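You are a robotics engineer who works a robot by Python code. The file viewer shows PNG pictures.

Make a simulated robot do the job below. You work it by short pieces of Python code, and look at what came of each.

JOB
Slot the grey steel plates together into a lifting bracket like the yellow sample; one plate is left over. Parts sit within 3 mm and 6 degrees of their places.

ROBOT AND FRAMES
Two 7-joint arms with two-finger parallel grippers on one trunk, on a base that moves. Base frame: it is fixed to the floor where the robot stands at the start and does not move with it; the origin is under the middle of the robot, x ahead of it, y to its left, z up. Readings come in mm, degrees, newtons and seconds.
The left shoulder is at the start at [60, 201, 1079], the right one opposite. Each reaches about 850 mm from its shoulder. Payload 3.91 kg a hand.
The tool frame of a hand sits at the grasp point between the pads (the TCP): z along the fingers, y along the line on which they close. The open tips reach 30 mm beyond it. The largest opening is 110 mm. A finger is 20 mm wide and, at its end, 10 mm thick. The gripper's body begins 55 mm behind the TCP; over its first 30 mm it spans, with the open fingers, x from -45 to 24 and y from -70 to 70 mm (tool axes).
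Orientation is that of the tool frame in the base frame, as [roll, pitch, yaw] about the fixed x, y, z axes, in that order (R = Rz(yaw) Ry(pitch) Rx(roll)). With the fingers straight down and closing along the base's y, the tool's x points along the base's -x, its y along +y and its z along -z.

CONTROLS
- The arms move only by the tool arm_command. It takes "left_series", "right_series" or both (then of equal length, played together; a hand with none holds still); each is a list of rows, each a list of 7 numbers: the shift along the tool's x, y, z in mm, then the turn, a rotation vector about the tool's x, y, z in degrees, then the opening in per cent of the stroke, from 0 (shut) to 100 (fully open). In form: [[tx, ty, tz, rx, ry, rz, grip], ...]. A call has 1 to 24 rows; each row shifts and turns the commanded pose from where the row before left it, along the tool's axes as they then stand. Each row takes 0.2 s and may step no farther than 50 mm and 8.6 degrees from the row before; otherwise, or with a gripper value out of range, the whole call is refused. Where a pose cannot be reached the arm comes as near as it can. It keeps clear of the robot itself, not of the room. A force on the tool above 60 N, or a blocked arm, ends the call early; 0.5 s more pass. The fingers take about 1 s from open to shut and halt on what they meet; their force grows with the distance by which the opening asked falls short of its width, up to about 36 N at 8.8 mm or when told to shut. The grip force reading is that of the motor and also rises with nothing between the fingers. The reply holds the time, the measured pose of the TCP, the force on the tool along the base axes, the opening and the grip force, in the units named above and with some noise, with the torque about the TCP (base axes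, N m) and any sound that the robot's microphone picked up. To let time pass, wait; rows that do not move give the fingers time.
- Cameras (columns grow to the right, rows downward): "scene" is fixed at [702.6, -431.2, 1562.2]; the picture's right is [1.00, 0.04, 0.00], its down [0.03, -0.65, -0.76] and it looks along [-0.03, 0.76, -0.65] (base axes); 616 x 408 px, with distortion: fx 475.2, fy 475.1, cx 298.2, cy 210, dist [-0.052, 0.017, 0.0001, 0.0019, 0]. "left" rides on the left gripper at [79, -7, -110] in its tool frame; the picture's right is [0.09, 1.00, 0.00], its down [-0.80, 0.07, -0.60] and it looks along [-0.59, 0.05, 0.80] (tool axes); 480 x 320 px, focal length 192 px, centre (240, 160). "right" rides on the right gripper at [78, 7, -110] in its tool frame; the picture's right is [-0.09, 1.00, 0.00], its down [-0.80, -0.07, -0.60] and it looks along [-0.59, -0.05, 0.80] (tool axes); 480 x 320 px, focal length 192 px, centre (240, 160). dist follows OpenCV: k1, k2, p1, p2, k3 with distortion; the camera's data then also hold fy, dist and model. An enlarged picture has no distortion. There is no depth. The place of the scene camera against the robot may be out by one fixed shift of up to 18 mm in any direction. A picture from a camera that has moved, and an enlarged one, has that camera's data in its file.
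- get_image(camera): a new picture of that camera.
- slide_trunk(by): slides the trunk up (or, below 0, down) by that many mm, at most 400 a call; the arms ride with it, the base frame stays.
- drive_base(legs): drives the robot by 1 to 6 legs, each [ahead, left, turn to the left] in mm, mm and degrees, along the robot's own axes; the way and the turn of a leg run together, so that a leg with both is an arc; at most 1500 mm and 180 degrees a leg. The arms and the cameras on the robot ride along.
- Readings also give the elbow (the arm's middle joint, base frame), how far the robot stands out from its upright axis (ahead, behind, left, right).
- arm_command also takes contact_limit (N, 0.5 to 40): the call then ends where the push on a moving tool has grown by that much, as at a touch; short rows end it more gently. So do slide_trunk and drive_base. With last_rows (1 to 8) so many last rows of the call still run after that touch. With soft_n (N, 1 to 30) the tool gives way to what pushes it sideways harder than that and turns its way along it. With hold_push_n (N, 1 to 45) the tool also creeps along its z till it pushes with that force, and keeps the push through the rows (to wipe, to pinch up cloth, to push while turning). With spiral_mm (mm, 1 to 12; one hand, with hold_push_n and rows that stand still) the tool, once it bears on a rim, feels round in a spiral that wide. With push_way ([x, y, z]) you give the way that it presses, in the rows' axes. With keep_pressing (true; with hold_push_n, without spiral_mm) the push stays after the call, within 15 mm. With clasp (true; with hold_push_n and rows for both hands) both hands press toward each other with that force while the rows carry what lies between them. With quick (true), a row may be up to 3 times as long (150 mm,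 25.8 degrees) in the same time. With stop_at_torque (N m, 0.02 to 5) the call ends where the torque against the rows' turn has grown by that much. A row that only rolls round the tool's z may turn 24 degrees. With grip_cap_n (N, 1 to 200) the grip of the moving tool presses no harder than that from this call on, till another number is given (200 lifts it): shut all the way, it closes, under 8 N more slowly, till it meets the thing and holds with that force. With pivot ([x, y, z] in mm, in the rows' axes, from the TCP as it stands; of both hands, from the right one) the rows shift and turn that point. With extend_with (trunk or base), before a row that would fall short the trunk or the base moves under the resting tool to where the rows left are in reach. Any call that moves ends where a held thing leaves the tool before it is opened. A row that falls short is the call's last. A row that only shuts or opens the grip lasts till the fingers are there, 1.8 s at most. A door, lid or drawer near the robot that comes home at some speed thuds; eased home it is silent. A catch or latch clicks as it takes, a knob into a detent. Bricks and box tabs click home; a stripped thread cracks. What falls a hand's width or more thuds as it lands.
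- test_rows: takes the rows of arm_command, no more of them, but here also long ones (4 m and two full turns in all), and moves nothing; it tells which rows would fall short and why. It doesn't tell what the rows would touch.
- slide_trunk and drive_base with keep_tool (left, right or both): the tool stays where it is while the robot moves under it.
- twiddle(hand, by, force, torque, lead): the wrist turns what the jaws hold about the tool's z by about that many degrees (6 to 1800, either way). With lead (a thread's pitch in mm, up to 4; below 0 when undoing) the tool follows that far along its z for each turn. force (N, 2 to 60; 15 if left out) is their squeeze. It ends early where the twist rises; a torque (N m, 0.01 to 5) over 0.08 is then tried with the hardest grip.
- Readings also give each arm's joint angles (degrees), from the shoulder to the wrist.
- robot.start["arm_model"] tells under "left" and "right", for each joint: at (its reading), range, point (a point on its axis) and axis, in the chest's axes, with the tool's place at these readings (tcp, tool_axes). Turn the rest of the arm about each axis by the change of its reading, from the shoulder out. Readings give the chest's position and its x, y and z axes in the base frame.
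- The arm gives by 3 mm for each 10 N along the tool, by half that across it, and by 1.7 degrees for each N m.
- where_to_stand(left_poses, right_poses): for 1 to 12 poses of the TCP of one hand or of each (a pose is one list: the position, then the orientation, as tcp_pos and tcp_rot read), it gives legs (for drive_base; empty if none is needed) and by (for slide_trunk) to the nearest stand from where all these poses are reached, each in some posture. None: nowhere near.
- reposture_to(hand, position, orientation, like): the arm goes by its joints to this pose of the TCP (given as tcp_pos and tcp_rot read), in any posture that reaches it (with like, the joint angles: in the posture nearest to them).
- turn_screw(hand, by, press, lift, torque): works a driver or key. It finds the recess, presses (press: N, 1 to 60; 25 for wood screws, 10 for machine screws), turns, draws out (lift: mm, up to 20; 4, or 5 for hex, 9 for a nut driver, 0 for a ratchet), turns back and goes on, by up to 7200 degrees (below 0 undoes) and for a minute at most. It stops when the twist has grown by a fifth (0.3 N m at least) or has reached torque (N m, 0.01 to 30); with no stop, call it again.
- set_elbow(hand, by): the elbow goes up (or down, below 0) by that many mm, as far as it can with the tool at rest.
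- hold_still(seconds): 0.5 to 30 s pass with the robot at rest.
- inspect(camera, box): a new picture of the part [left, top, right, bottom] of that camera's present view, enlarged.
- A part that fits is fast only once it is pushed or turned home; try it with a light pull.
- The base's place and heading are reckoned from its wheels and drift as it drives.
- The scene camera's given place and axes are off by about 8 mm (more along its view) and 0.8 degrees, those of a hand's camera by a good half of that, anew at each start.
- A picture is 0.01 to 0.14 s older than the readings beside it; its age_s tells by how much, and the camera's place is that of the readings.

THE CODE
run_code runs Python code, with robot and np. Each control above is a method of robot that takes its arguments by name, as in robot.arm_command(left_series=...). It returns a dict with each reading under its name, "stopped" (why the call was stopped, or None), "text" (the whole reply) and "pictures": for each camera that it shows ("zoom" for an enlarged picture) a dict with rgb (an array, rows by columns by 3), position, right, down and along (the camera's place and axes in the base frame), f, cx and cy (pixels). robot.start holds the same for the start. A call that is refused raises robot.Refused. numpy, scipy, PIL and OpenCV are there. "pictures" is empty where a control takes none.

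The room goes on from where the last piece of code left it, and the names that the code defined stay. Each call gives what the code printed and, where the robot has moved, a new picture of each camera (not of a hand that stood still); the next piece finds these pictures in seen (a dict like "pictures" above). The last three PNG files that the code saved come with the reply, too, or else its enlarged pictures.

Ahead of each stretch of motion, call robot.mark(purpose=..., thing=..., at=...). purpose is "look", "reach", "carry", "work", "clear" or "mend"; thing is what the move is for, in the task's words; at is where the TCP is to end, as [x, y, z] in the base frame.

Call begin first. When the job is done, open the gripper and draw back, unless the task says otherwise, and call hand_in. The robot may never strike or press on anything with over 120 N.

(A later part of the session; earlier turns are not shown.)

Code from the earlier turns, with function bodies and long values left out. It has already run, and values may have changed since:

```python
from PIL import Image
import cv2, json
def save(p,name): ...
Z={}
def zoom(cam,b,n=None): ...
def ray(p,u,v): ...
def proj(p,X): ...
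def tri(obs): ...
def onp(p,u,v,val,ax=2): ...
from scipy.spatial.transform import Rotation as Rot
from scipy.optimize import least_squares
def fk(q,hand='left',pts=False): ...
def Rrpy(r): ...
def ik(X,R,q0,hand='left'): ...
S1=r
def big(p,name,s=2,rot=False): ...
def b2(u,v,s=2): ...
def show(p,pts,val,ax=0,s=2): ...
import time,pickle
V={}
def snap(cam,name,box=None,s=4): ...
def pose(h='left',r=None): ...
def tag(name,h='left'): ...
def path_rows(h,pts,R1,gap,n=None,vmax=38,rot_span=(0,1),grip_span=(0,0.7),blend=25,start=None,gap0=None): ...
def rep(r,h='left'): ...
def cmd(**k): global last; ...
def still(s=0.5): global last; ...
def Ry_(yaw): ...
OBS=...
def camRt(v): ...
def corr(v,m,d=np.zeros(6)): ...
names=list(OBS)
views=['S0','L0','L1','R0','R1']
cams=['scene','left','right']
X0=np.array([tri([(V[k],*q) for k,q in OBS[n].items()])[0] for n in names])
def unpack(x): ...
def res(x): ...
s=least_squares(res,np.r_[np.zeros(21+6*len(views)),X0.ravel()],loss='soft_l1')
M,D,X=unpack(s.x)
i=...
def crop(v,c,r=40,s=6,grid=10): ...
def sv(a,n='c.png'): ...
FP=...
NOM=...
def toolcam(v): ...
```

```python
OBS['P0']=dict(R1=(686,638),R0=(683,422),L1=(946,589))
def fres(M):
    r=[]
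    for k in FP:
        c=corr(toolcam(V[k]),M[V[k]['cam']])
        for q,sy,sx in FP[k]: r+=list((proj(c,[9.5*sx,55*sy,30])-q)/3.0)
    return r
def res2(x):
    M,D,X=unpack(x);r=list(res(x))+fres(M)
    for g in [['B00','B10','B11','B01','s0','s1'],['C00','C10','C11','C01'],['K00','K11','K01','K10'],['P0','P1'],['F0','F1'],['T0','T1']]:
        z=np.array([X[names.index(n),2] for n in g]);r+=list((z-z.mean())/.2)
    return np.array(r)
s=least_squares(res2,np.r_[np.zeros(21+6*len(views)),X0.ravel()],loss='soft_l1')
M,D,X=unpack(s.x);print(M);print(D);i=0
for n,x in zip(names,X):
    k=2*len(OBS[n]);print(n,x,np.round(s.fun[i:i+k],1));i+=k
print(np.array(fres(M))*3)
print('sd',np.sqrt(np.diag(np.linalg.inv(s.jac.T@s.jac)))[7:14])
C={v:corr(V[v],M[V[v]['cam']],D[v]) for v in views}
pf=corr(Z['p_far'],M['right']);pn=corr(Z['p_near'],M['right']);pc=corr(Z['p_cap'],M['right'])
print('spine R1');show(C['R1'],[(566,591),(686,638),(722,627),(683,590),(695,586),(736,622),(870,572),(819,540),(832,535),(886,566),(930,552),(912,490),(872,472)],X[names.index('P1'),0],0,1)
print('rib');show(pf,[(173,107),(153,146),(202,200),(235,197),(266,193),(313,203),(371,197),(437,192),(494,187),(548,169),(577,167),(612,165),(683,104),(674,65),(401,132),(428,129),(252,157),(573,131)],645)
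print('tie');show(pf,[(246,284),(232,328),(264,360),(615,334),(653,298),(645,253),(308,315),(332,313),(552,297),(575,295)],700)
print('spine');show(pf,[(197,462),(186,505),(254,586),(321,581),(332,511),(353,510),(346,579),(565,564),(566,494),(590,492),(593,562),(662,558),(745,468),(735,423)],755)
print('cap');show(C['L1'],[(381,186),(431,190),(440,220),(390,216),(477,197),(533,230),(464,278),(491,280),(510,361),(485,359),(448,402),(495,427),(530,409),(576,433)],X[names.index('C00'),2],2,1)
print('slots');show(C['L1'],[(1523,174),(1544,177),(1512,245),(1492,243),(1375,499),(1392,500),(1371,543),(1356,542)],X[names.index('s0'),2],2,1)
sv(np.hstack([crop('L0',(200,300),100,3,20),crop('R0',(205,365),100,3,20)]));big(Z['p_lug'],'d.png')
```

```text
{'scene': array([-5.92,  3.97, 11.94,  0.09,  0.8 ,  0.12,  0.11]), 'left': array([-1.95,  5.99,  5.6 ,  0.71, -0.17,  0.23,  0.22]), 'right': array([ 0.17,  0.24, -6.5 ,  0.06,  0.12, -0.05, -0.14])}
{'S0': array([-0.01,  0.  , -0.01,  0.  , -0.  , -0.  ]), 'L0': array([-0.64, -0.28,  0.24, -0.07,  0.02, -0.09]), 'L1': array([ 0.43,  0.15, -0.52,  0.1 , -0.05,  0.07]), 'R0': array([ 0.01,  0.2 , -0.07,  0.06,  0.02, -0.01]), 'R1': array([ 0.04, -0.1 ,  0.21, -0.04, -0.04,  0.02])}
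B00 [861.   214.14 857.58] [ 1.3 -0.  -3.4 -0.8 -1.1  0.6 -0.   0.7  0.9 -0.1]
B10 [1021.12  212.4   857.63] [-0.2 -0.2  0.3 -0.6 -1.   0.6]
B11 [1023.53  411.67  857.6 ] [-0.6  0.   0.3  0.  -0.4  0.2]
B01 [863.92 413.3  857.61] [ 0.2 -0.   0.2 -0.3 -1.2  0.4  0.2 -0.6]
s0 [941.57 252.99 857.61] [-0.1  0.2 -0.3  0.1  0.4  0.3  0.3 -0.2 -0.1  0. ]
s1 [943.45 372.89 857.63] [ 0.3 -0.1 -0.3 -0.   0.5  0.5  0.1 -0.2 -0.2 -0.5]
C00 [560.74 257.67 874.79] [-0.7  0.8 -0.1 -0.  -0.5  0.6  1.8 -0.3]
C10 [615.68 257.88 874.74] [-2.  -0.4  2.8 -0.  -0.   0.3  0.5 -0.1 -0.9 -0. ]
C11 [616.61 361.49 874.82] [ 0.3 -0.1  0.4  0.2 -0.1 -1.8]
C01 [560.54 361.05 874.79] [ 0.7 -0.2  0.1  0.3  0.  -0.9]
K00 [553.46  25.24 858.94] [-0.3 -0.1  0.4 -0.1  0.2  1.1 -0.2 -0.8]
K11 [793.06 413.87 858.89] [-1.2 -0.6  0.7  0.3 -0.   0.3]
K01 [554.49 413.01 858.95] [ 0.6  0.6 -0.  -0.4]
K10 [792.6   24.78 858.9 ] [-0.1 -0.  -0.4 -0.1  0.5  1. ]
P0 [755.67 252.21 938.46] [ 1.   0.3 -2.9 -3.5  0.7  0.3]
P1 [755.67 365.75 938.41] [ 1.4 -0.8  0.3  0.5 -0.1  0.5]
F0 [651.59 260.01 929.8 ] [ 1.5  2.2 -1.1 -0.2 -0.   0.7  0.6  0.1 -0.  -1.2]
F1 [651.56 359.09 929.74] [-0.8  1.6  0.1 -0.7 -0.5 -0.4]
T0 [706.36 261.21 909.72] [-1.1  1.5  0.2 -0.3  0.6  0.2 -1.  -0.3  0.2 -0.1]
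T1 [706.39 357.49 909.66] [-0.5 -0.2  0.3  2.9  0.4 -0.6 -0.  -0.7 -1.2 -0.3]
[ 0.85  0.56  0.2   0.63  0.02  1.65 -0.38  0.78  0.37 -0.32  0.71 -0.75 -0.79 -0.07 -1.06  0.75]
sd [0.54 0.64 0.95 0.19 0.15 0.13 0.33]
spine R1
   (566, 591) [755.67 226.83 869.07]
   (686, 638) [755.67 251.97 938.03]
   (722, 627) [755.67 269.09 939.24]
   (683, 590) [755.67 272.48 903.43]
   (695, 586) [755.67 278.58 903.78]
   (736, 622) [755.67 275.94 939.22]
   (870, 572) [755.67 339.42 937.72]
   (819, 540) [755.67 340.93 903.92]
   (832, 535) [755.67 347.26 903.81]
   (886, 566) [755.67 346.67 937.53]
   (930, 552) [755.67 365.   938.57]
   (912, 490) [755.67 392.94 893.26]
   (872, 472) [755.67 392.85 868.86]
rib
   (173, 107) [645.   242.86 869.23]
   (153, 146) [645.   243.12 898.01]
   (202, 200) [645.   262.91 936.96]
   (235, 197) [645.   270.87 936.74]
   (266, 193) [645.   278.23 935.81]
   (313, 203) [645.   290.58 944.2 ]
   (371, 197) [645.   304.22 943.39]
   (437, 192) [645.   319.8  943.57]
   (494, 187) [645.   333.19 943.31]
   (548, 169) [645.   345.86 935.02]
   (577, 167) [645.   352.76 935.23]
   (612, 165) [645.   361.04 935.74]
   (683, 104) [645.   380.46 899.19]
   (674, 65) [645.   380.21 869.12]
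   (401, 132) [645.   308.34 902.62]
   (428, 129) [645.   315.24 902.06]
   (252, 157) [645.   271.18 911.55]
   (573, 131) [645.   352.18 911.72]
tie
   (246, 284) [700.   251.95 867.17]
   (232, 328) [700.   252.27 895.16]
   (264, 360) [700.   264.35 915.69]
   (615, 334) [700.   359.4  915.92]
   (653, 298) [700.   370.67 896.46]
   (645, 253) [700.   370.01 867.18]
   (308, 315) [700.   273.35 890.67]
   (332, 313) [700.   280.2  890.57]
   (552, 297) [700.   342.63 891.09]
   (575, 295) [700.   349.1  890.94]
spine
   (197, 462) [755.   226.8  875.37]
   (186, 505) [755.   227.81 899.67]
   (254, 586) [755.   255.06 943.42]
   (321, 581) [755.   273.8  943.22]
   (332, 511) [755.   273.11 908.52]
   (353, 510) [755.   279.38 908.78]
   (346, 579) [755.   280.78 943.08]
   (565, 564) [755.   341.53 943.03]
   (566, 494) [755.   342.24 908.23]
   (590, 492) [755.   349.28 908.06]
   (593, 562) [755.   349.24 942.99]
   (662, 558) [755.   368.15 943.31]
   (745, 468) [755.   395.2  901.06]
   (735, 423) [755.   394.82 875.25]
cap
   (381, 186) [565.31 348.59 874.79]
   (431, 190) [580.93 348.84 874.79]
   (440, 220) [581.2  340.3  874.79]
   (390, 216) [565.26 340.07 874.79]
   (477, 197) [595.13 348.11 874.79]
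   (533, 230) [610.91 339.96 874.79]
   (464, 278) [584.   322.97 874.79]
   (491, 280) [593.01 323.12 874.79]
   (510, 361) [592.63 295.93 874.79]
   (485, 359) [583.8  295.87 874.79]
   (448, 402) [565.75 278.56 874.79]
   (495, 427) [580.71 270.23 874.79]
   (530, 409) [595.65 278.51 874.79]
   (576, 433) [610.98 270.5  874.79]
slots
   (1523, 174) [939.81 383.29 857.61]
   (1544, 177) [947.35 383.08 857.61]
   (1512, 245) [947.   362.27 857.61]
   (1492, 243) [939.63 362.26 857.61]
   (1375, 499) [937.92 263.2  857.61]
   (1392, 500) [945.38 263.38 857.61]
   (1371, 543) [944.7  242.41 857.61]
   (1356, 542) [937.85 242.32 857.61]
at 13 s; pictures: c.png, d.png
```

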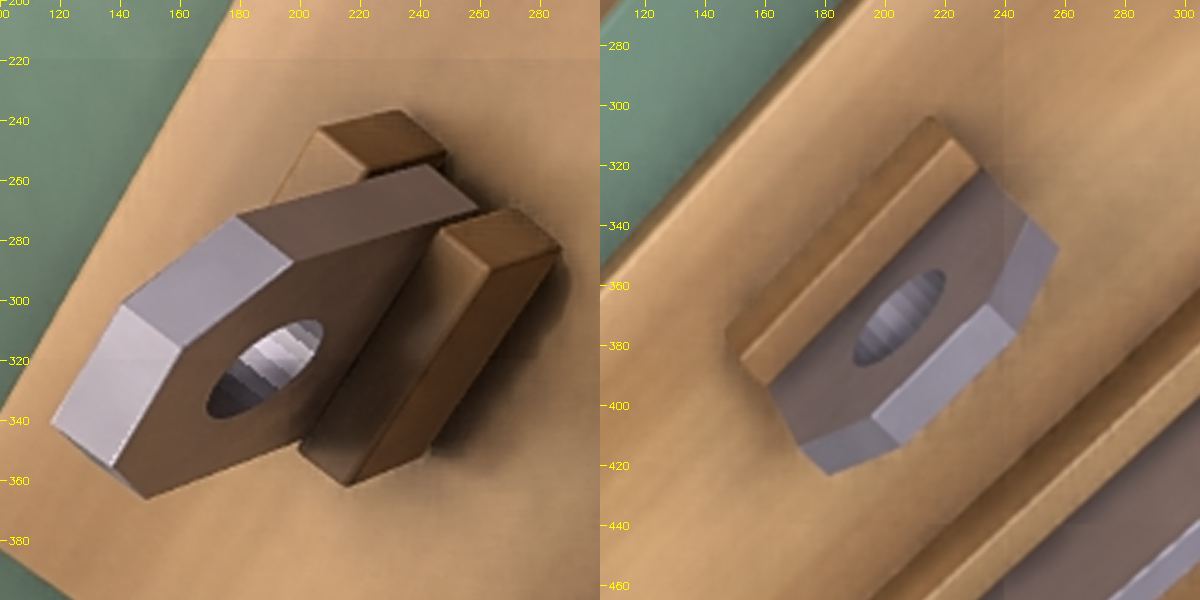

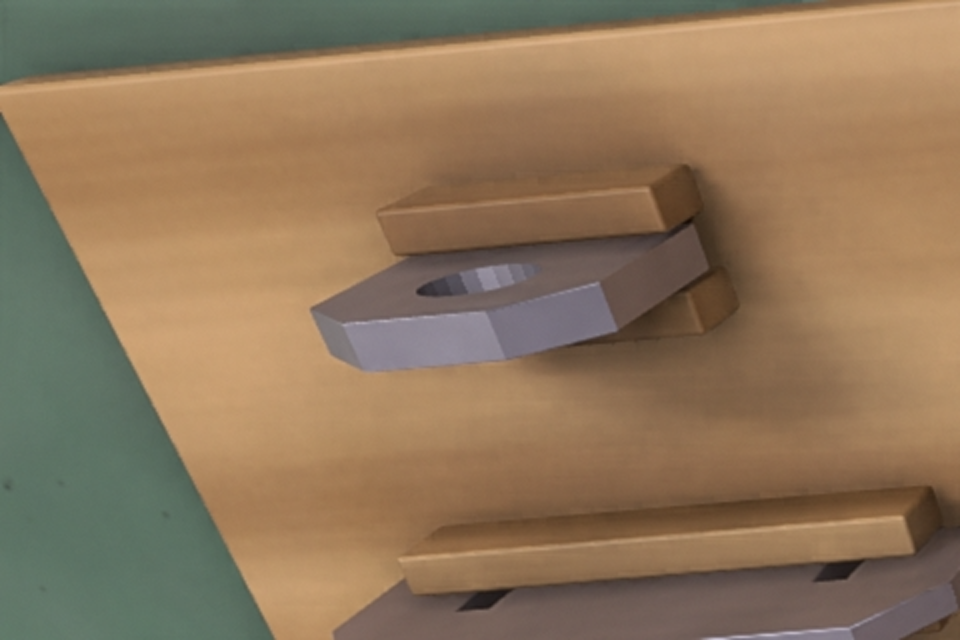

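```python
PR={};PRI={}
def setp(k,v,sd,mu=None):
    PR[k]=np.array(v,float);PRI[k]=(np.array(v if mu is None else mu,float),np.ones(len(v))*np.array(sd,float))
def sym(h): return np.array(h+[(-u,v) for u,v in h[::-1]],float)
def rect(cx,cy,a,b,hole=False):
    p=np.array([(cx-a,cy-b),(cx+a,cy-b),(cx+a,cy+b),(cx-a,cy+b)],float);return p[::-1] if hole else p
def shape(k,P):
    g=P['g_'+k]
    if k=='spine':
        t,L,he,lt,H,d,w,sb,tc,tl,td=g
        return [sym([(tc-tl,0),(tc-tl,-td),(tc+tl,-td),(tc+tl,0),(L,0),(L,he),(lt,H),(d+w,H),(d+w,sb),(d-w,sb),(d-w,H)])],t,1
    if k=='rib':
        t,L,he,lt,H,d,w,sb,tc,tl,td,cb=g
        return [sym([(w,cb),(w,0),(L,0),(L,he),(lt,H),(d+w,H),(d+w,sb),(d-w,sb),(d-w,H),(tc+tl,H),(tc+tl,H+td),(tc-tl,H+td),(tc-tl,H)])],t,1
    if k=='tie':
        t,L,he,lt,H,d,w,sb=g
        return [sym([(d-w,0),(d-w,sb),(d+w,sb),(d+w,0),(L,0),(L,he),(lt,H)])],t,1
    if k=='lug':
        t,L,he,lt,H,tl,td=g
        return [sym([(tl,-td),(tl,0),(L,0),(L,he),(lt,H)])],t,1
    if k=='base':
        t,a,b,c,w,l=g
        return [rect(0,0,a,b),rect(0,c,w,l,1),rect(0,-c,w,l,1)],t,0
    if k=='cap':
        t,a,b,cx,cy,l,w,w2,l2=g
        return [rect(0,0,a,b),rect(0,0,w2,l2,1)]+[rect(i*cx,j*cy,l,w,1) for i in(-1,1) for j in(-1,1)],t,0
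    if k=='board':
        t,a,b=g;return [rect(0,0,a,b)],t,0
UP=np.array([[0,0,1],[1,0,0],[0,1,0]],float)
def oR(p): return Rrpy([p[4],p[5],p[3]])
def solid(k,pk,P):
    loops,t,up=shape(k,P);p=P[pk];R=oR(p)
    return (loops,t,R@UP,p[:3]) if up else (loops,t,R,p[:3]-R[:,2]*t/2)
def edges(S):
    loops,t,R,o=S;A=[];B=[]
    for l in loops:
        n=len(l);a=np.c_[l,np.full(n,t/2)];b=np.c_[l,np.full(n,-t/2)]
        A+=[a,b,a];B+=[np.roll(a,-1,0),np.roll(b,-1,0),b]
    return np.vstack(A)@R.T+o,np.vstack(B)@R.T+o
def hit(S,X,cam,eps=0.25):
    loops,t,R,o=S;x=(X-o)@R;d=(cam-o)@R-x;d/=np.linalg.norm(d,axis=1)[:,None]
    a=np.vstack(loops);b=np.vstack([np.roll(l,-1,0) for l in loops]);e=b-a;h=np.zeros(len(X),bool)
    with np.errstate(all='ignore'):
        for w in(-t/2,t/2):
            s=(w-x[:,2])/d[:,2];q=x[:,:2]+s[:,None]*d[:,:2]
            c=((a[None,:,1]>q[:,None,1])!=(b[None,:,1]>q[:,None,1]))&(q[:,None,0]<a[None,:,0]+(q[:,None,1]-a[None,:,1])*e[None,:,0]/e[None,:,1])
            h|=(s>eps)&(c.sum(1)%2==1)
        den=d[:,None,0]*e[None,:,1]-d[:,None,1]*e[None,:,0];r=a[None]-x[:,None,:2]
        s=(r[...,0]*e[None,:,1]-r[...,1]*e[None,:,0])/den;u=(r[...,0]*d[:,None,1]-r[...,1]*d[:,None,0])/den
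        h|=((s>eps)&(u>=0)&(u<=1)&(abs(x[:,None,2]+s*d[:,None,2])<=t/2)).any(1)
    return h
def box(o,R,lo,hi):
    lo=np.array(lo,float);hi=np.array(hi,float);c=(lo+hi)/2;h=abs(hi-lo)/2;return ([rect(c[0],c[1],h[0],h[1])],2*h[2],R,o+R[:,2]*c[2])
def hand_solids(tcp,gap,body=True):
    X,R=tcp;g=gap/2;S=[]
    for s in(-1,1): S+=[box(X,R,[-13,s*(g+.1),-60],[16,s*(g+14),33]),box(X,R,[-15,s*(g+.1),-60],[17,s*(g+23),12])]
    if body:S+=[box(X,R,[-50,-75,-260],[27,75,-53])]
    return S
def vcam(k,P=None):
    P=P or PR;return corr(V[k],P['m_'+V[k]['cam']],P['d_'+V[k].get('dk',k)])
RAILS=[]
def match(k,rng=4,thr=2.0,step=5):
    v=V[k];c=vcam(k);img=cv2.GaussianBlur(v['rgb'].astype(np.float32),(0,0),0.8);H,W=img.shape[:2]
    S=[solid(*o,PR) for o in v['objs']];occ=S+RAILS+v.get('occ',[]);out=[];allp=[]
    for o,s in zip(v['objs'],S):
        A,B=edges(s);a,b=proj(c,A),proj(c,B);ei=[];tt=[]
        for i in range(len(A)):
            L=np.linalg.norm(b[i]-a[i])
            if L<7 or L>5000 or min((A[i]-c['position'])@c['along'],(B[i]-c['position'])@c['along'])<20: continue
            n=int(np.clip(L/step,2,24));ei+=[i]*n;tt+=list(np.linspace(3/L,1-3/L,n))
        if not ei: continue
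        ei=np.array(ei);tt=np.array(tt);X=A[ei]+(B-A)[ei]*tt[:,None];q=proj(c,X)
        ok=(q[:,0]>8)&(q[:,0]<W-8)&(q[:,1]>8)&(q[:,1]<H-8)
        for so in occ:
            if ok.any(): ok[ok]=~hit(so,X[ok],c['position'])
        ei,tt,q=ei[ok],tt[ok],q[ok]
        if not len(ei): continue
        d=(b-a)[ei];d/=np.linalg.norm(d,axis=1)[:,None];n=np.c_[-d[:,1],d[:,0]];off=np.arange(-rng-1,rng+1.01,.25);pr=0
        for w in(-1.5,0,1.5):
            g=(q[:,None]+n[:,None]*off[None,:,None]+w*d[:,None]).astype(np.float32);pr=pr+cv2.remap(img,g[...,0],g[...,1],cv2.INTER_CUBIC)/3
        G=np.linalg.norm(pr[:,4:]-pr[:,:-4],axis=2);of=off[2:-2];j=(G*np.exp(-.5*(of/(1.2*rng))**2)).argmax(1)
        for _ in range(3):
            jj=np.clip(j[:,None]+[-1,0,1],0,len(of)-1);j=jj[np.arange(len(j)),np.take_along_axis(G,jj,1).argmax(1)]
        good=(j>0)&(j<len(of)-1)&(G[np.arange(len(j)),j]>thr*2)
        out.append((o,ei[good],tt[good],(q+n*of[j][:,None])[good],n[good]))
    return out
def eres(k,mt,P,cache):
    c=vcam(k,P);r=[]
    for o,ei,tt,q,n in mt:
        if o not in cache: cache[o]=edges(solid(*o,P))
        A,B=cache[o];r.append(((proj(c,A[ei]+(B-A)[ei]*tt[:,None])-q)*n).sum(1) if len(ei) else np.zeros(0))
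    return np.concatenate(r) if r else np.zeros(0)
def fit(vs,keys,rngs=(5,3,2),extra=None,sig=1.5,quiet=False):
    sz=np.cumsum([0]+[len(PR[k]) for k in keys])
    def mk(x):
        P=dict(PR);P.update({k:x[sz[i]:sz[i+1]] for i,k in enumerate(keys)});return P
    for rg in rngs:
        MT={k:match(k,rg) for k in vs}
        dep={k:{'m_'+V[k]['cam'],'d_'+V[k].get('dk',k)}|{'g_'+m[0][0] for m in MT[k]}|{m[0][1] for m in MT[k]} for k in vs}
        x=np.concatenate([PR[k] for k in keys]);mu=np.concatenate([PRI[k][0] for k in keys]);sd=np.concatenate([PRI[k][1] for k in keys])
        J=None
        for it in range(6):
            P=mk(x);c0={};r0={k:eres(k,MT[k],P,c0) for k in vs};r=np.concatenate([r0[k] for k in vs]);e0=np.array(extra(P)) if extra else np.zeros(0)
            if it in(0,3):
                J=np.zeros((len(r),len(x)));Je=np.zeros((len(e0),len(x)))
                for i,key in enumerate(keys):
                    for j in range(sz[i],sz[i+1]):
                        if sd[j]<1e-3: continue
                        y=x.copy();y[j]+=1e-3;Q=mk(y);cc={o:e for o,e in c0.items() if key not in('g_'+o[0],o[1])}
                        J[:,j]=(np.concatenate([eres(k,MT[k],Q,cc) if key in dep[k] else r0[k] for k in vs])-r)/1e-3
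                        if extra: Je[:,j]=(np.array(extra(Q))-e0)/1e-3
            w=1/(1+(r/max(.6,rg/(1.5+it)))**2)/sig**2
            Hh=J.T@(J*w[:,None])+np.diag(1/sd**2)+Je.T@Je;x=x-np.linalg.solve(Hh,J.T@(w*r)+(x-mu)/sd**2+Je.T@e0)
        PR.update({k:v.copy() for k,v in mk(x).items()})
    cov=np.sqrt(np.diag(np.linalg.inv(Hh)))
    print({k:(len(r0[k]),round(float(np.median(abs(r0[k]))),2)) for k in vs if len(r0[k])})
    if not quiet:
        for i,k in enumerate(keys): print(k,PR[k],'' if k[0]=='g' else cov[sz[i]:sz[i+1]])
def overlay(k,s=1,boxx=None):
    v=V[k];c=vcam(k);b=boxx or [0,0,v['rgb'].shape[1],v['rgb'].shape[0]]
    im=cv2.warpAffine(v['rgb'],np.array([[s,0,-b[0]*s],[0,s,-b[1]*s]],float),(int((b[2]-b[0])*s),int((b[3]-b[1])*s)),flags=cv2.INTER_CUBIC)
    S=[solid(*o,PR) for o in v['objs']];occ=S+RAILS+v.get('occ',[])
    for so in S:
        A,B=edges(so);X=np.vstack([a+(bb-a)*np.linspace(0,1,int(np.clip(np.linalg.norm(proj(c,a)-proj(c,bb))*s/5,2,300)))[:,None] for a,bb in zip(A,B)]);ok=(X-c['position'])@c['along']>10
        for o in occ: ok&=~hit(o,X,c['position'])
        for q in (proj(c,X[ok])-b[:2])*s if ok.any() else []:
            if 0<=q[0]<im.shape[1]-1 and 0<=q[1]<im.shape[0]-1: cv2.circle(im,(int(q[0]*16),int(q[1]*16)),8,(255,0,0),-1,cv2.LINE_AA,4)
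    return im
for c_,sd in dict(scene=[10,10,12,.8,.8,.8,.3],left=[4,4,5,.45,.45,.45,.3],right=[4,4,5,.45,.45,.45,.3]).items(): setp('m_'+c_,M[c_],sd,np.zeros(7))
DSD=[.5,.5,.5,.08,.08,.08]
for v in views: setp('d_'+v,D[v]*(v!='S0'),DSD if v!='S0' else 1e-4,np.zeros(6))
setp('g_spine',[6,83,24.5,56.8,69.5,34.3,3.5,34.7,60,10,9.5],1.5)
setp('g_rib',[6,69.8,31,49.6,70,37.8,3.5,45.3,14.9,6.9,8,35],1.5)
setp('g_tie',[6,60,30,48.2,50,34.7,3.5,25],1.5)
setp('g_lug',[8,26,30,12,44,13,8],3)
setp('g_base',[10,80,99.7,60,3.6,10.5],1);setp('g_cap',[8,28,51.8,15,34.9,7.8,4.2,4.5,13.6],1);setp('g_board',[12,119.5,194.2],2)
PSD=[8,8,8,2,.1,.1]
lg,_=tri([(C['L0'],141,301),(C['R0'],234,366.5)]);lg2,_=tri([(C['L0'],138,355),(C['R0'],206,414)]);print(lg,lg2,tri([(C['L0'],179,272),(C['R0'],248,337)]),tri([(C['L0'],149,366),(C['R0'],181,424)]))
lc=(lg+lg2)/2
for k,p in dict(base=[942.5,312.9,857.6,-.85],board=[673.4,219.2,858.9,-.1],cap=[588.3,309.5,874.8,0],spine=[758.7,309.7,869,0],f1=[648.6,309.5,859.7,0],f2=[703.4,309.4,859.7,0],n1=[648.3,129.5,859.7,0],n2=[703.2,129.5,859.7,0],lug=[lc[0],lc[1],lc[2]-44,0]).items(): setp(k,p+[0,0],PSD)
ALL=[('base','base'),('board','board'),('cap','cap'),('spine','spine'),('rib','f1'),('tie','f2'),('tie','n1'),('rib','n2'),('lug','lug')]
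for k,l in dict(spine=68,f1=50,f2=52,n1=52,n2=50,lug=24).items():
    o=np.r_[PR[k][:2],859]
    for sg in(-1,1): RAILS.append(box(o,np.eye(3),[sg*4.3,-l,0],[sg*14,l,23 if k in('spine','lug') else 18]))
RAILS.append(box(np.array([758.4,129.5,859]),np.eye(3),[-5,-78,0],[5,78,52]))
for v in views:
    V[v]['objs']=list(ALL)
    if v!='S0': V[v]['occ']=hand_solids(V[v]['tcp'],V[v]['gap'])
sv(overlay('L1'),'c.png');sv(overlay('R0'),'d.png');sv(overlay('L0'),'e.png')
```

```text
[584.08 131.22 918.78] [591.64 107.31 918.57] (array([583.98, 144.15, 905.46]), [0.0, 0.0]) (array([591.48,  94.25, 905.63]), [0.3, 0.3])
at 13 s; pictures: c.png, d.png, e.png
```

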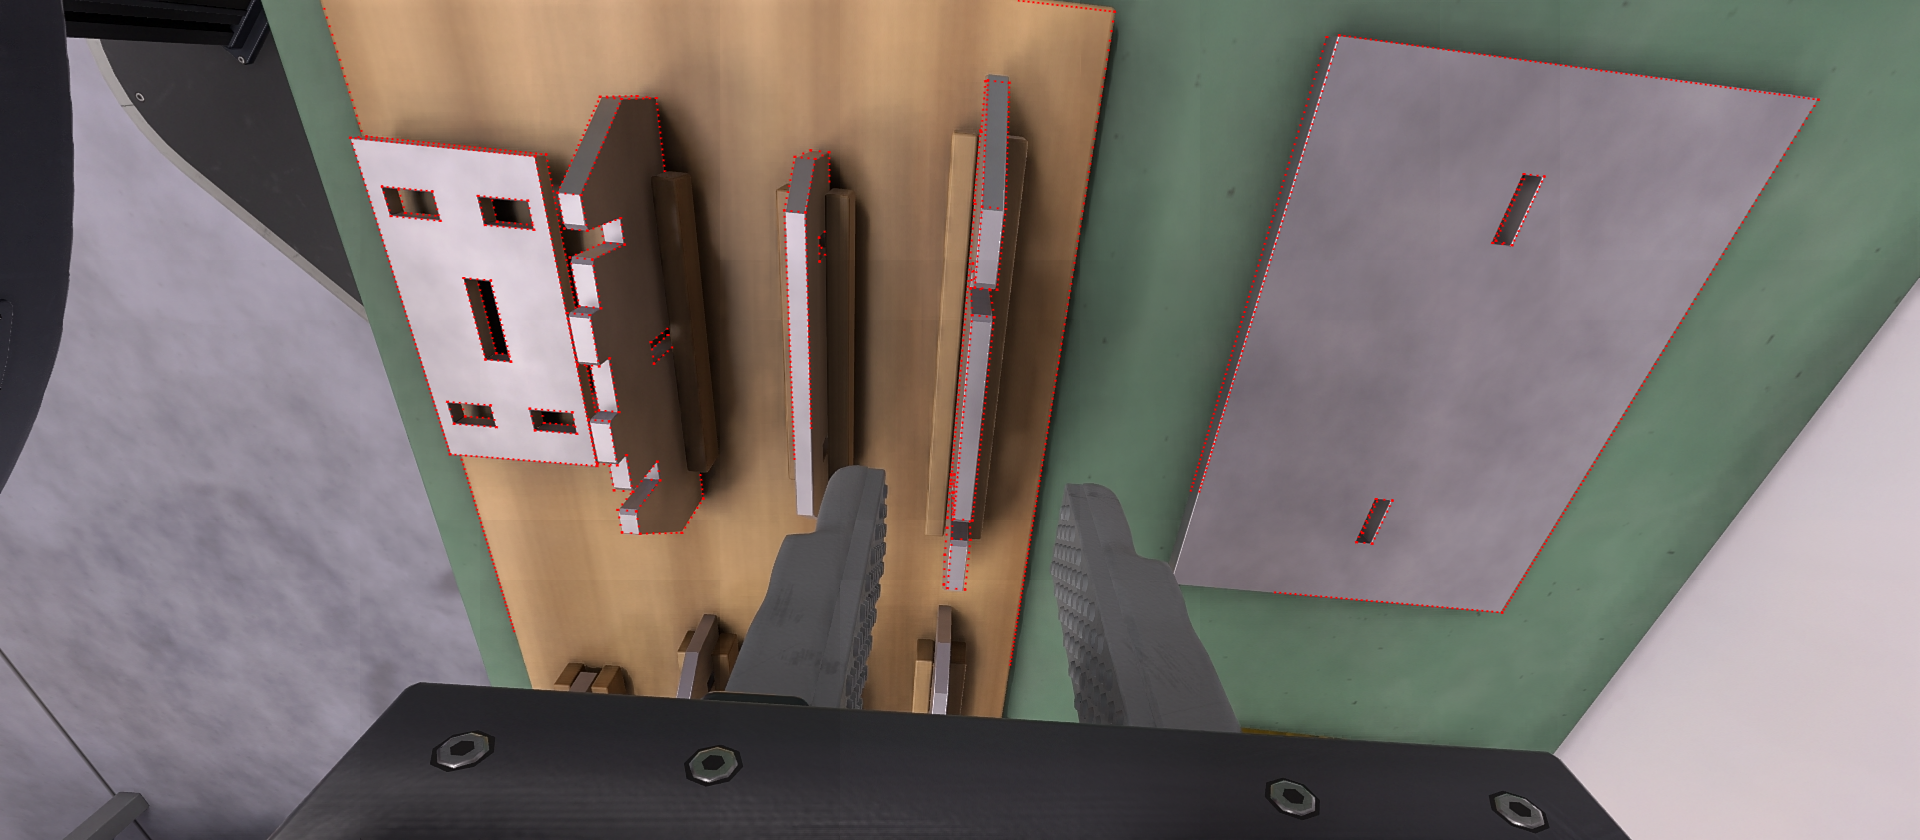

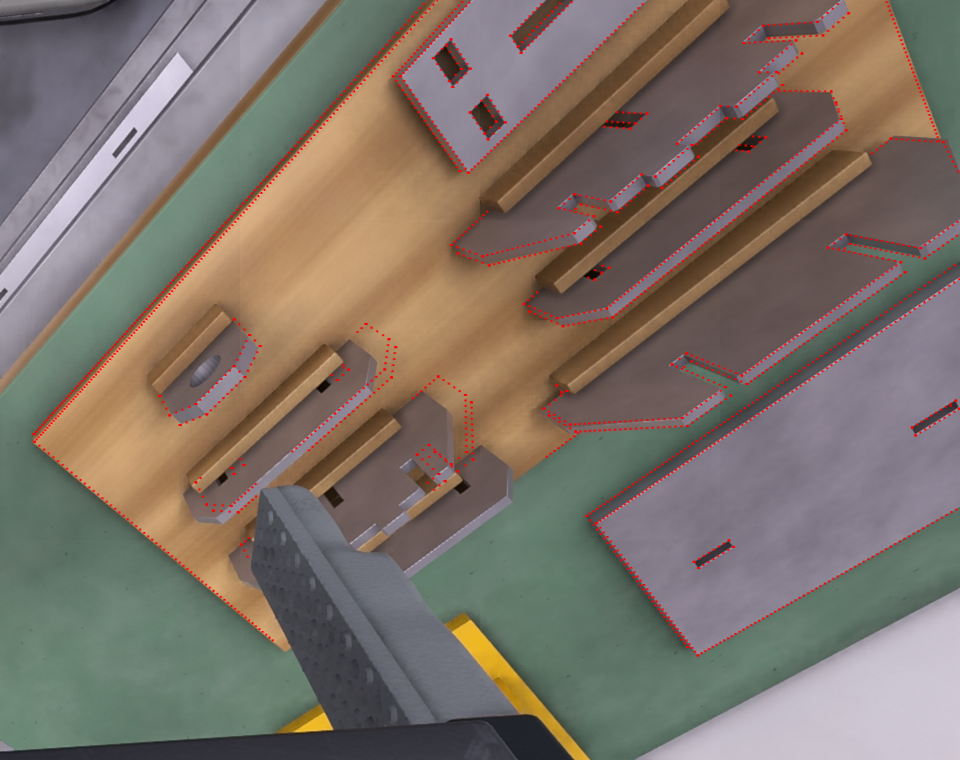

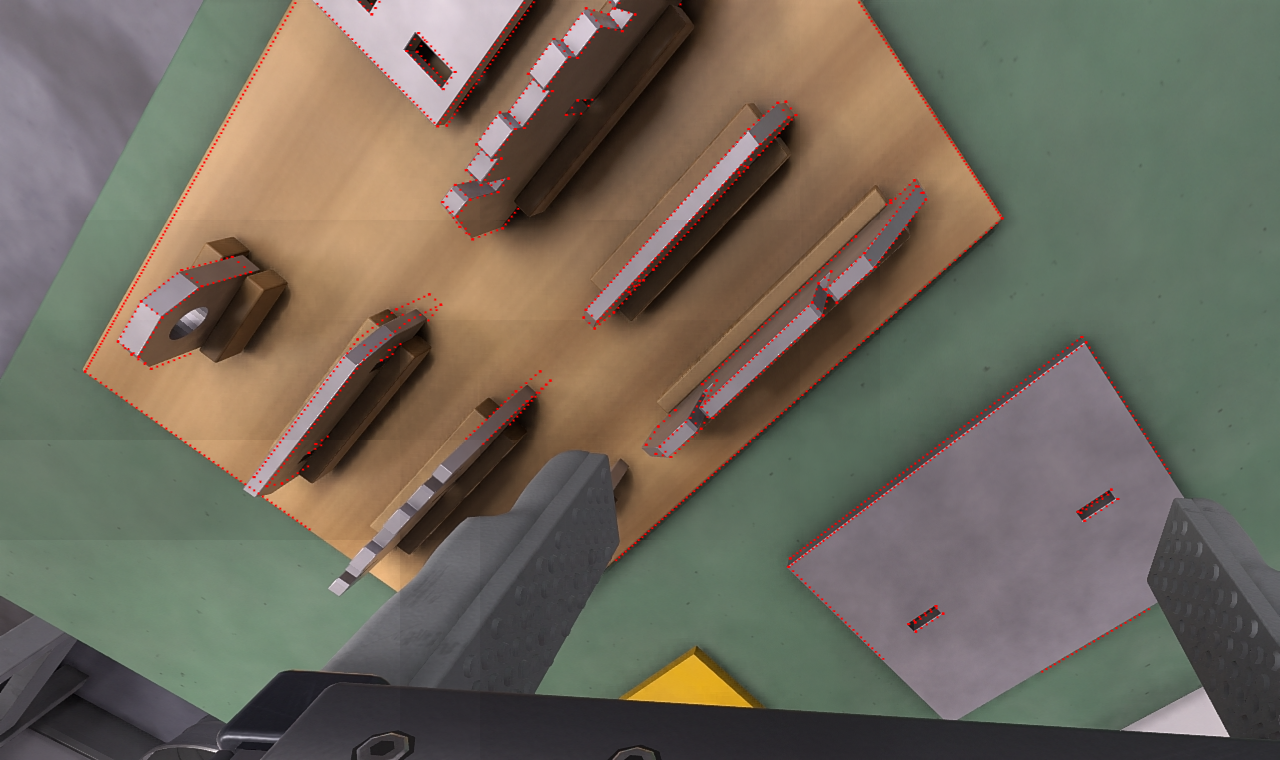

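```python
for k in['n1','n2']:
    p=PR[k].copy();p[1]=119.4;p[0]-=.5;setp(k,p,PSD)
RAILS.clear()
for k,l in dict(spine=68,f1=50,f2=52,n1=52,n2=50,lug=24).items():
    o=np.r_[PR[k][:2],859]
    for sg in(-1,1): RAILS.append(box(o,np.eye(3),[sg*4.3,-l,0],[sg*14,l,23 if k in('spine','lug') else 18]))
RAILS.append(box(np.array([758,119.4,859]),np.eye(3),[-5,-78,0],[5,78,52]))
PR['g_lug'][1]=25;PR['g_lug'][2]=31;PR['g_spine'][1]=84.5
for k in['p_far','p_near','p_cap','p_lug']:
    V[k]=dict(Z[k],cam='right',dk='P',objs=list(ALL),occ=hand_solids(pose('right',S1),110))
setp('d_P',np.zeros(6),[5,5,2,.4,.4,.4])
f_=lambda d:np.r_[np.concatenate([proj(corr(V['p_cap'],PR['m_right'],d),X[names.index(n)])-b2(*q) for n,q in dict(C00=(141,133),C01=(702,80),C11=(721,397),C10=(203,440)).items()]),proj(corr(V['p_far'],PR['m_right'],d),X[names.index('P0')])-b2(254,586),proj(corr(V['p_far'],PR['m_right'],d),X[names.index('P1')])-b2(662,558),proj(corr(V['p_lug'],PR['m_right'],d),lg)-b2(489,311),d/PRI['d_P'][1]]
PR['d_P']=least_squares(f_,np.zeros(6)).x;print(PR['d_P'])
ALL.remove(('board','board'))
VS=views+['p_far','p_near','p_cap','p_lug']
for v in VS: V[v]['objs']=list(ALL)
setp('fing',[0,0,9.5],[3,.7,.5])
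def fextra(P):
    r=[]
    for k in FP:
        c=corr(toolcam(V[k]),P['m_'+V[k]['cam']]);f=P['fing']
        for q,sy,sx in FP[k]: r+=list((proj(c,[f[0]+f[2]*sx,55*sy,30+f[1]])-q)/3.0)
    return r
keys=[k for k in PR if 'board' not in k]
t=time.time();fit(VS,keys,(5,3,2),fextra);print(time.time()-t)
sv(overlay('S0'),'c.png');sv(overlay('p_far',2),'d.png');sv(overlay('L0'),'e.png')
```

```text
[-0.07 -1.09 -0.17 -0.02  0.27 -0.13]
{'S0': (1455, 0.25), 'L0': (1029, 0.24), 'L1': (1138, 0.25), 'R0': (1203, 0.25), 'R1': (1055, 0.25), 'p_far': (488, 0.25), 'p_near': (235, 0.25), 'p_cap': (336, 0.22), 'p_lug': (129, 0.23)}
m_scene [-6.09  4.42 11.16  0.12  0.76  0.25  0.11] [1.3  1.3  2.58 0.07 0.08 0.08 0.25]
m_left [-1.6   3.62  4.83  0.54 -0.22  0.23 -0.01] [0.39 0.83 0.91 0.08 0.09 0.09 0.13]
m_right [ 0.   -1.55 -8.16  0.1   0.1   0.05  0.02] [0.43 0.87 1.   0.08 0.09 0.09 0.14]
d_S0 [-0.  0. -0.  0. -0. -0.] [0. 0. 0. 0. 0. 0.]
d_L0 [-0.22 -0.23  0.24  0.01  0.02 -0.04] [0.44 0.41 0.36 0.06 0.06 0.06]
d_L1 [ 0.07  0.08 -0.41  0.01  0.02  0.03] [0.44 0.39 0.36 0.06 0.06 0.06]
d_R0 [ 0.03  0.4  -0.32  0.01  0.02 -0.02] [0.35 0.39 0.38 0.06 0.06 0.06]
d_R1 [ 0.18 -0.28  0.56 -0.   -0.03  0.03] [0.41 0.42 0.4  0.06 0.06 0.06]
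g_spine [ 5.99 85.11 24.77 57.03 69.47 35.08  3.53 34.28 59.66  9.66  9.56] 
g_rib [ 5.83 70.04 30.01 50.07 69.81 38.11  3.47 44.69 15.02  6.93  7.43 35.23] 
g_tie [ 5.97 60.01 29.87 48.06 49.79 35.04  3.44 25.1 ] 
g_lug [ 7.87 24.99 31.49 12.04 44.58 12.71  8.  ] 
g_base [ 10.05  80.08 100.19  60.09   3.37  10.6 ] 
g_cap [ 7.82 27.97 51.91 15.03 35.06  7.9   4.04  4.41 13.62] 
base [941.64 313.57 856.52  -0.78   0.01  -0.03] [0.67 0.87 1.09 0.1  0.06 0.07]
cap [587.12 310.88 874.73  -0.21   0.03  -0.05] [0.59 0.75 1.03 0.1  0.07 0.08]
spine [757.54 310.33 868.01  -0.22  -0.03  -0.  ] [0.54 0.75 1.08 0.1  0.07 0.07]
f1 [647.2  310.7  858.82  -0.21   0.    -0.02] [0.56 0.74 1.06 0.1  0.06 0.06]
f2 [702.37 310.55 858.83  -0.21  -0.01  -0.02] [0.54 0.75 1.08 0.1  0.08 0.07]
n1 [646.51 120.3  858.98  -0.17  -0.     0.02] [0.59 0.64 1.09 0.11 0.09 0.08]
n2 [701.66 120.1  858.84  -0.2    0.01   0.  ] [0.58 0.64 1.07 0.11 0.09 0.07]
lug [586.44 120.5  873.4   -0.25  -0.    -0.03] [0.62 0.64 1.35 0.16 0.09 0.09]
d_P [-0.41 -0.67 -0.33  0.11  0.06 -0.03] [0.83 0.98 0.59 0.1  0.1  0.07]
fing [ 2.45 -0.    9.49] [0.88 0.67 0.22]
2.7632551193237305
at 13 s; pictures: c.png, d.png, e.png
```

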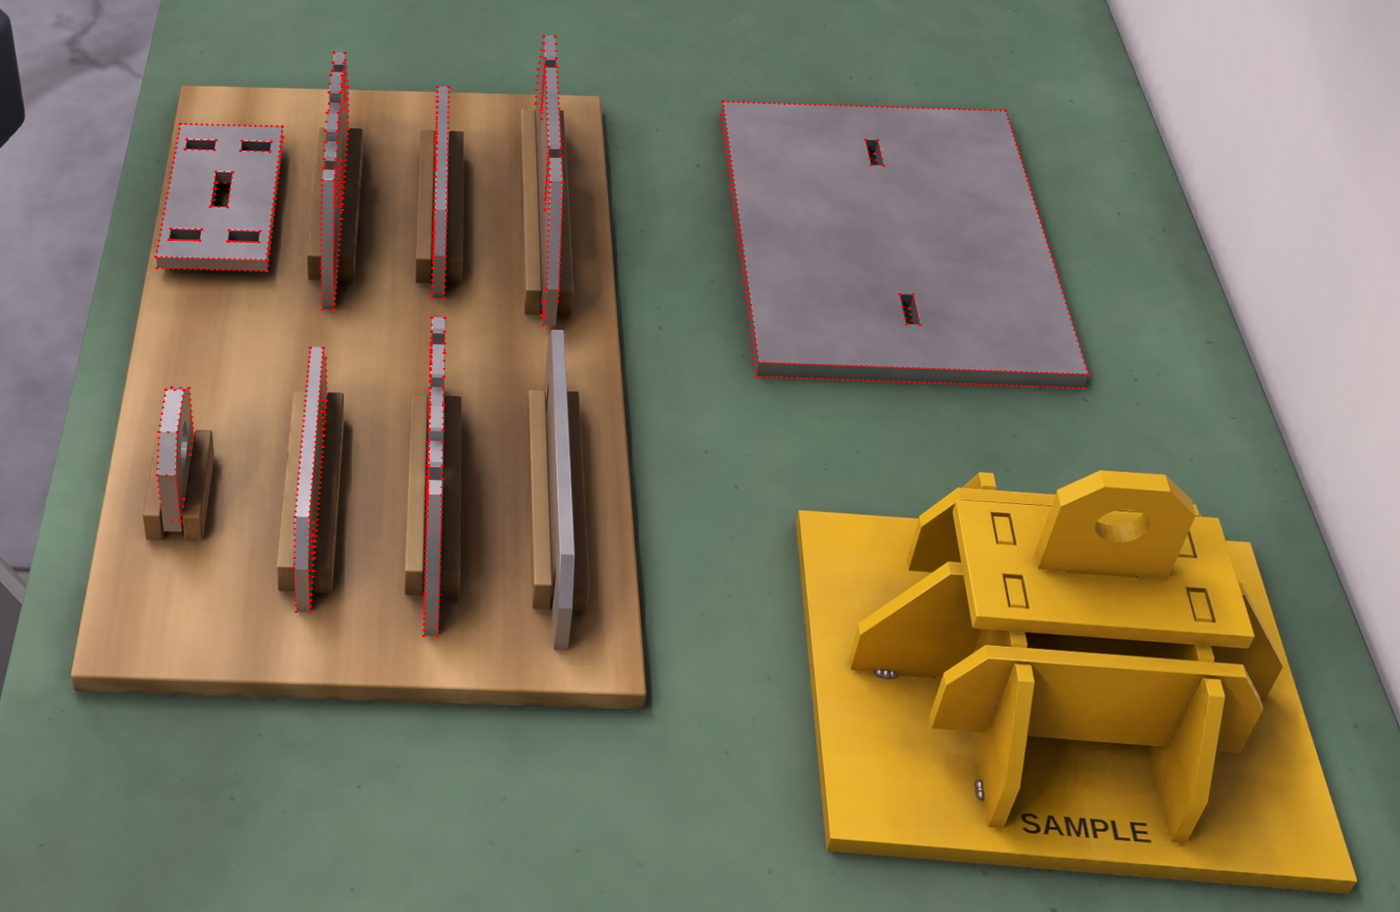

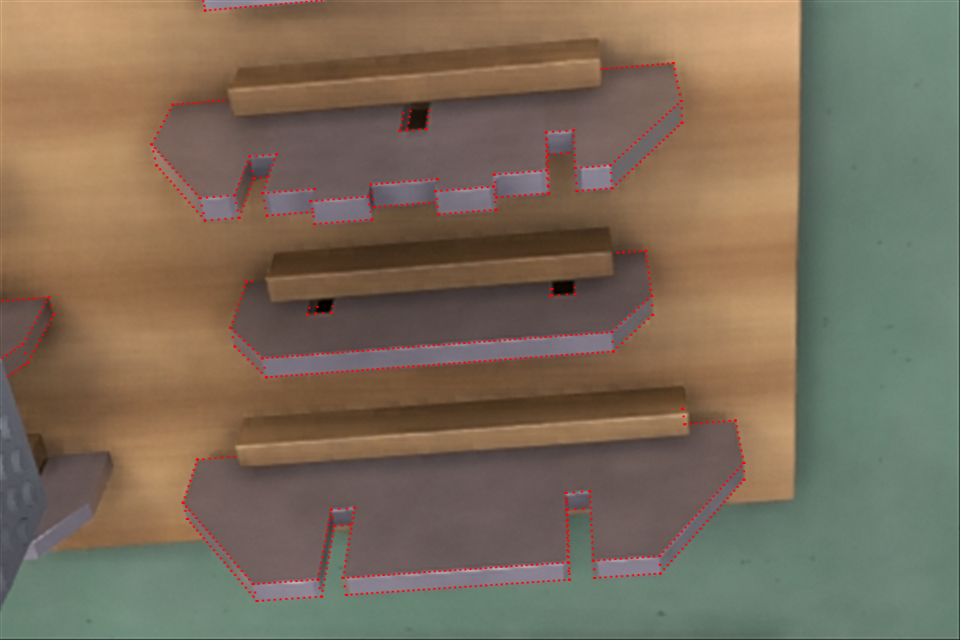

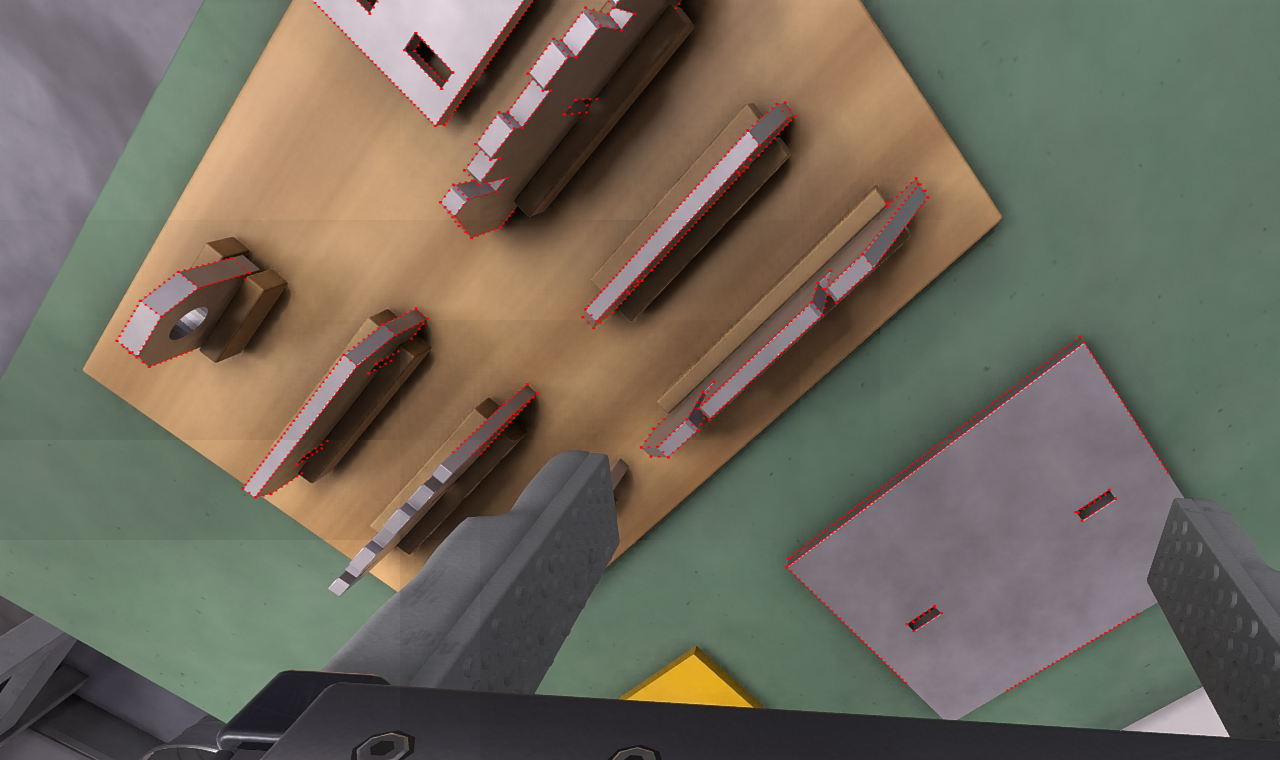

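```python
ASM=dict(spine=('spine',[0,0,0],0),ribA=('rib',[0,35,0],90),ribB=('rib',[0,-35,0],90),tieA=('tie',[38,0,20],0),tieB=('tie',[-38,0,20],0),cap=('cap',[0,0,78],0),lug=('lug',[0,0,78],0))
def place(b,k):
    _,o,y=ASM[k];return np.r_[b[:3]+oR(b)@o,b[3]+y,0,0]
c=vcam('S0');q=[onp(c,*u,856.5) for u in[(828,838),(1357,880),(1251,543),(799,511)]];print(q)
ce=np.mean(q,0);e=q[1]-q[0];setp('y_base',list(ce)+[np.degrees(np.arctan2(e[1],e[0]))+90,0,0],PSD)
V['Y']=dict(V['S0'],dk='S0',objs=[('base','y_base')]);fit(['Y'],['y_base'],(4,2))
for k in ASM: setp('y_'+k,place(PR['y_base'],k),[.3,.3,3,.2,.1,.1]);V['Y']['objs'].append((ASM[k][0],'y_'+k))
fit(['Y'],['y_'+k for k in ASM],(3,2));sv(overlay('Y',2,[780,440,1380,900]))
```

```text
[array([858.35, -35.67, 856.5 ]), array([1059.54,  -46.3 ,  856.5 ]), array([1068.51,  112.78,  856.5 ]), array([868.07, 123.75, 856.5 ])]
{'Y': (155, 0.17)}
y_base [963.57  38.81 856.69  86.85  -0.01  -0.01] [0.19 0.34 0.54 0.07 0.08 0.08]
{'Y': (1030, 0.24)}
y_spine [963.54  38.83 857.32  86.84   0.01   0.01] [0.16 0.25 0.36 0.11 0.09 0.1 ]
y_ribA [928.58  40.74 856.88 176.87  -0.01  -0.  ] [0.17 0.26 0.43 0.1  0.09 0.08]
y_ribB [998.63  36.8  856.89 176.79  -0.01  -0.02] [0.21 0.25 0.44 0.13 0.1  0.09]
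y_tieA [965.59  76.77 877.41  86.86  -0.01  -0.  ] [0.16 0.27 0.4  0.17 0.1  0.1 ]
y_tieB [961.49   0.8  877.23  86.81   0.     0.01] [0.16 0.24 0.38 0.1  0.09 0.09]
y_cap [963.4   38.77 935.2   86.83  -0.04   0.  ] [0.14 0.24 0.34 0.11 0.09 0.1 ]
y_lug [963.55  38.79 933.59  86.86   0.    -0.  ] [0.17 0.26 0.43 0.19 0.1  0.1 ]
at 13 s; pictures: c.png
```

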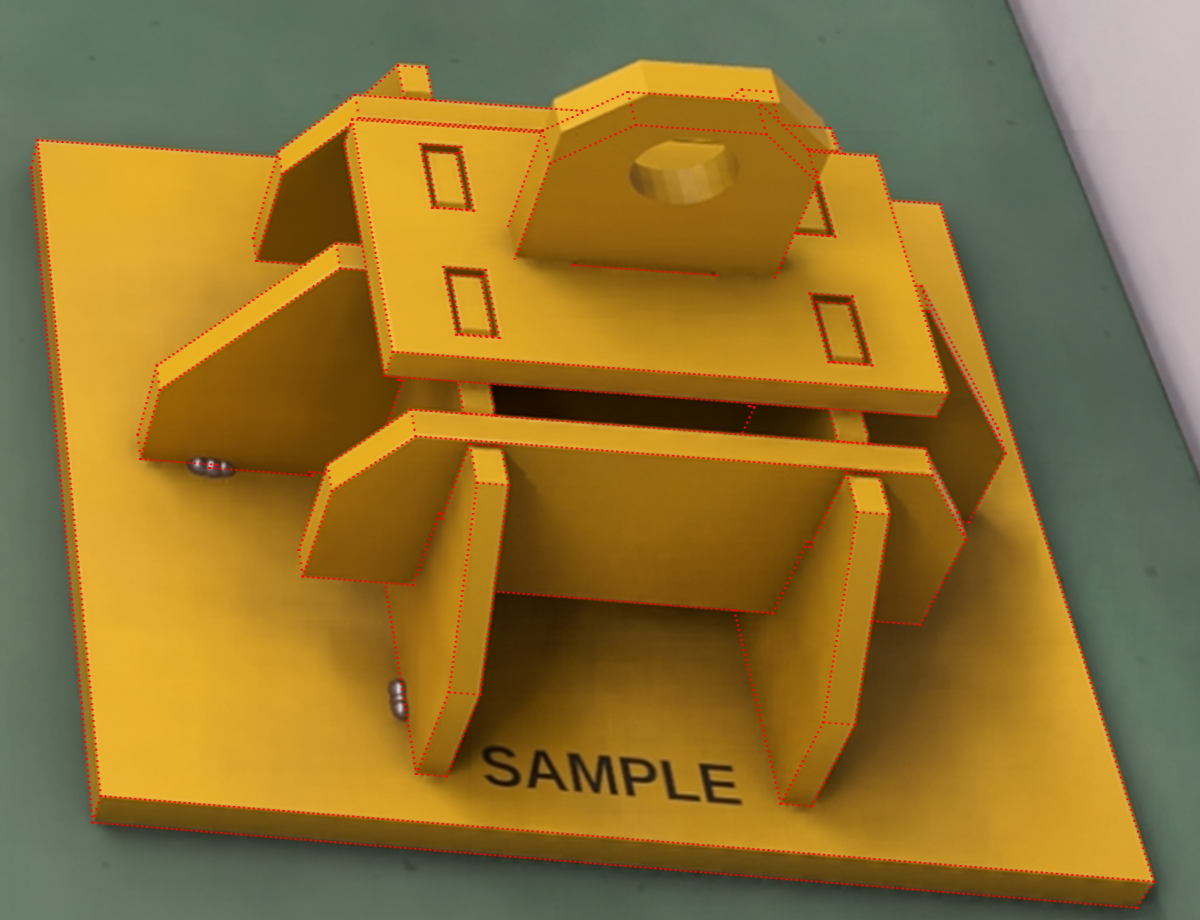

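```python
g=PR['g_lug'].copy();g[2]+=7.2;g[4]+=7.2;g[6]=7.4;setp('g_lug',g,.5);p=PR['lug'].copy();p[2]-=7.2;setp('lug',p,PSD)
def toolvis(k):
    Rc,tc=camRt(vcam(k));Rt,tt=camRt(corr(toolcam(V[k]),PR['m_'+V[k]['cam']]));R=Rc@Rt.T;return tc-R@tt,R
def rpy(R): return Rot.from_matrix(R).as_euler('xyz',degrees=True)
STATIC=list(ALL)
def lsnap(name,objs=None,box_=[0,0,480,200],rngs=(6,3,2),dofit=True):
    snap('left',name,box_);tag(name);v=V[name];v['objs']=list(objs or STATIC);v['occ']=hand_solids(v['tcp'],v['gap'])
    setp('d_'+name,np.zeros(6),np.array(DSD)*2)
    if dofit:
        fit([name],['d_'+name],rngs);X,R=toolvis(name);print('tool by vision',X,rpy(R),'reading',v['tcp'][0],rpy(v['tcp'][1]))
    import os;os.remove(name+'.png')
st=toolvis('L1');print(st[0],rpy(st[1]))
G=[PR['spine'][0],PR['spine'][1],930]
robot.mark(purpose='reach',thing='grey steel plate (spine)',at=G)
cmd(left_series=path_rows('left',[[G[0],G[1],985],G],Ry_(90+PR['spine'][3]),26,start=st,vmax=28));still()
lsnap('L2')
```

```text
[ 755.97  319.6  1050.85] [-179.93    0.05   90.17]
t 14.3 stop None pos [757.8, 311.8, 929.6] rot [-179.7, -0.1, 89.7] F [1.0, -0.1, -0.3]  T [-0.01, 0.02, -0.01] gap 26.0 0.0
{"left joints allow a turn about the tool's z of": [140.0, -290.0]}
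t 14.8 stop None pos [757.8, 311.5, 929.9] rot [-179.8, -0.1, 89.7] F [-0.1, 0.5, 0.1] [-0.37, 0.1, -0.02] T [0.0, 0.0, 0.01] gap 26.0 0.1
L2 cam in tool [  76.36   -7.08 -110.34] along [-592.35   52.9   803.99] right [ 86.22 996.26  -2.03]
{'L2': (663, 0.65)}
d_L2 [-0.98  0.05 -0.63  0.    0.06  0.01] [0.04 0.11 0.05 0.04 0.01 0.03]
tool by vision [756.67 309.2  929.38] [-179.8    -0.05   89.58] reading [757.8 311.5 929.9] [-179.8   -0.1   89.7]
at 15 s; pictures: scene, left, 144_zoom.png, 145_zoom.png, 146_zoom.png
```

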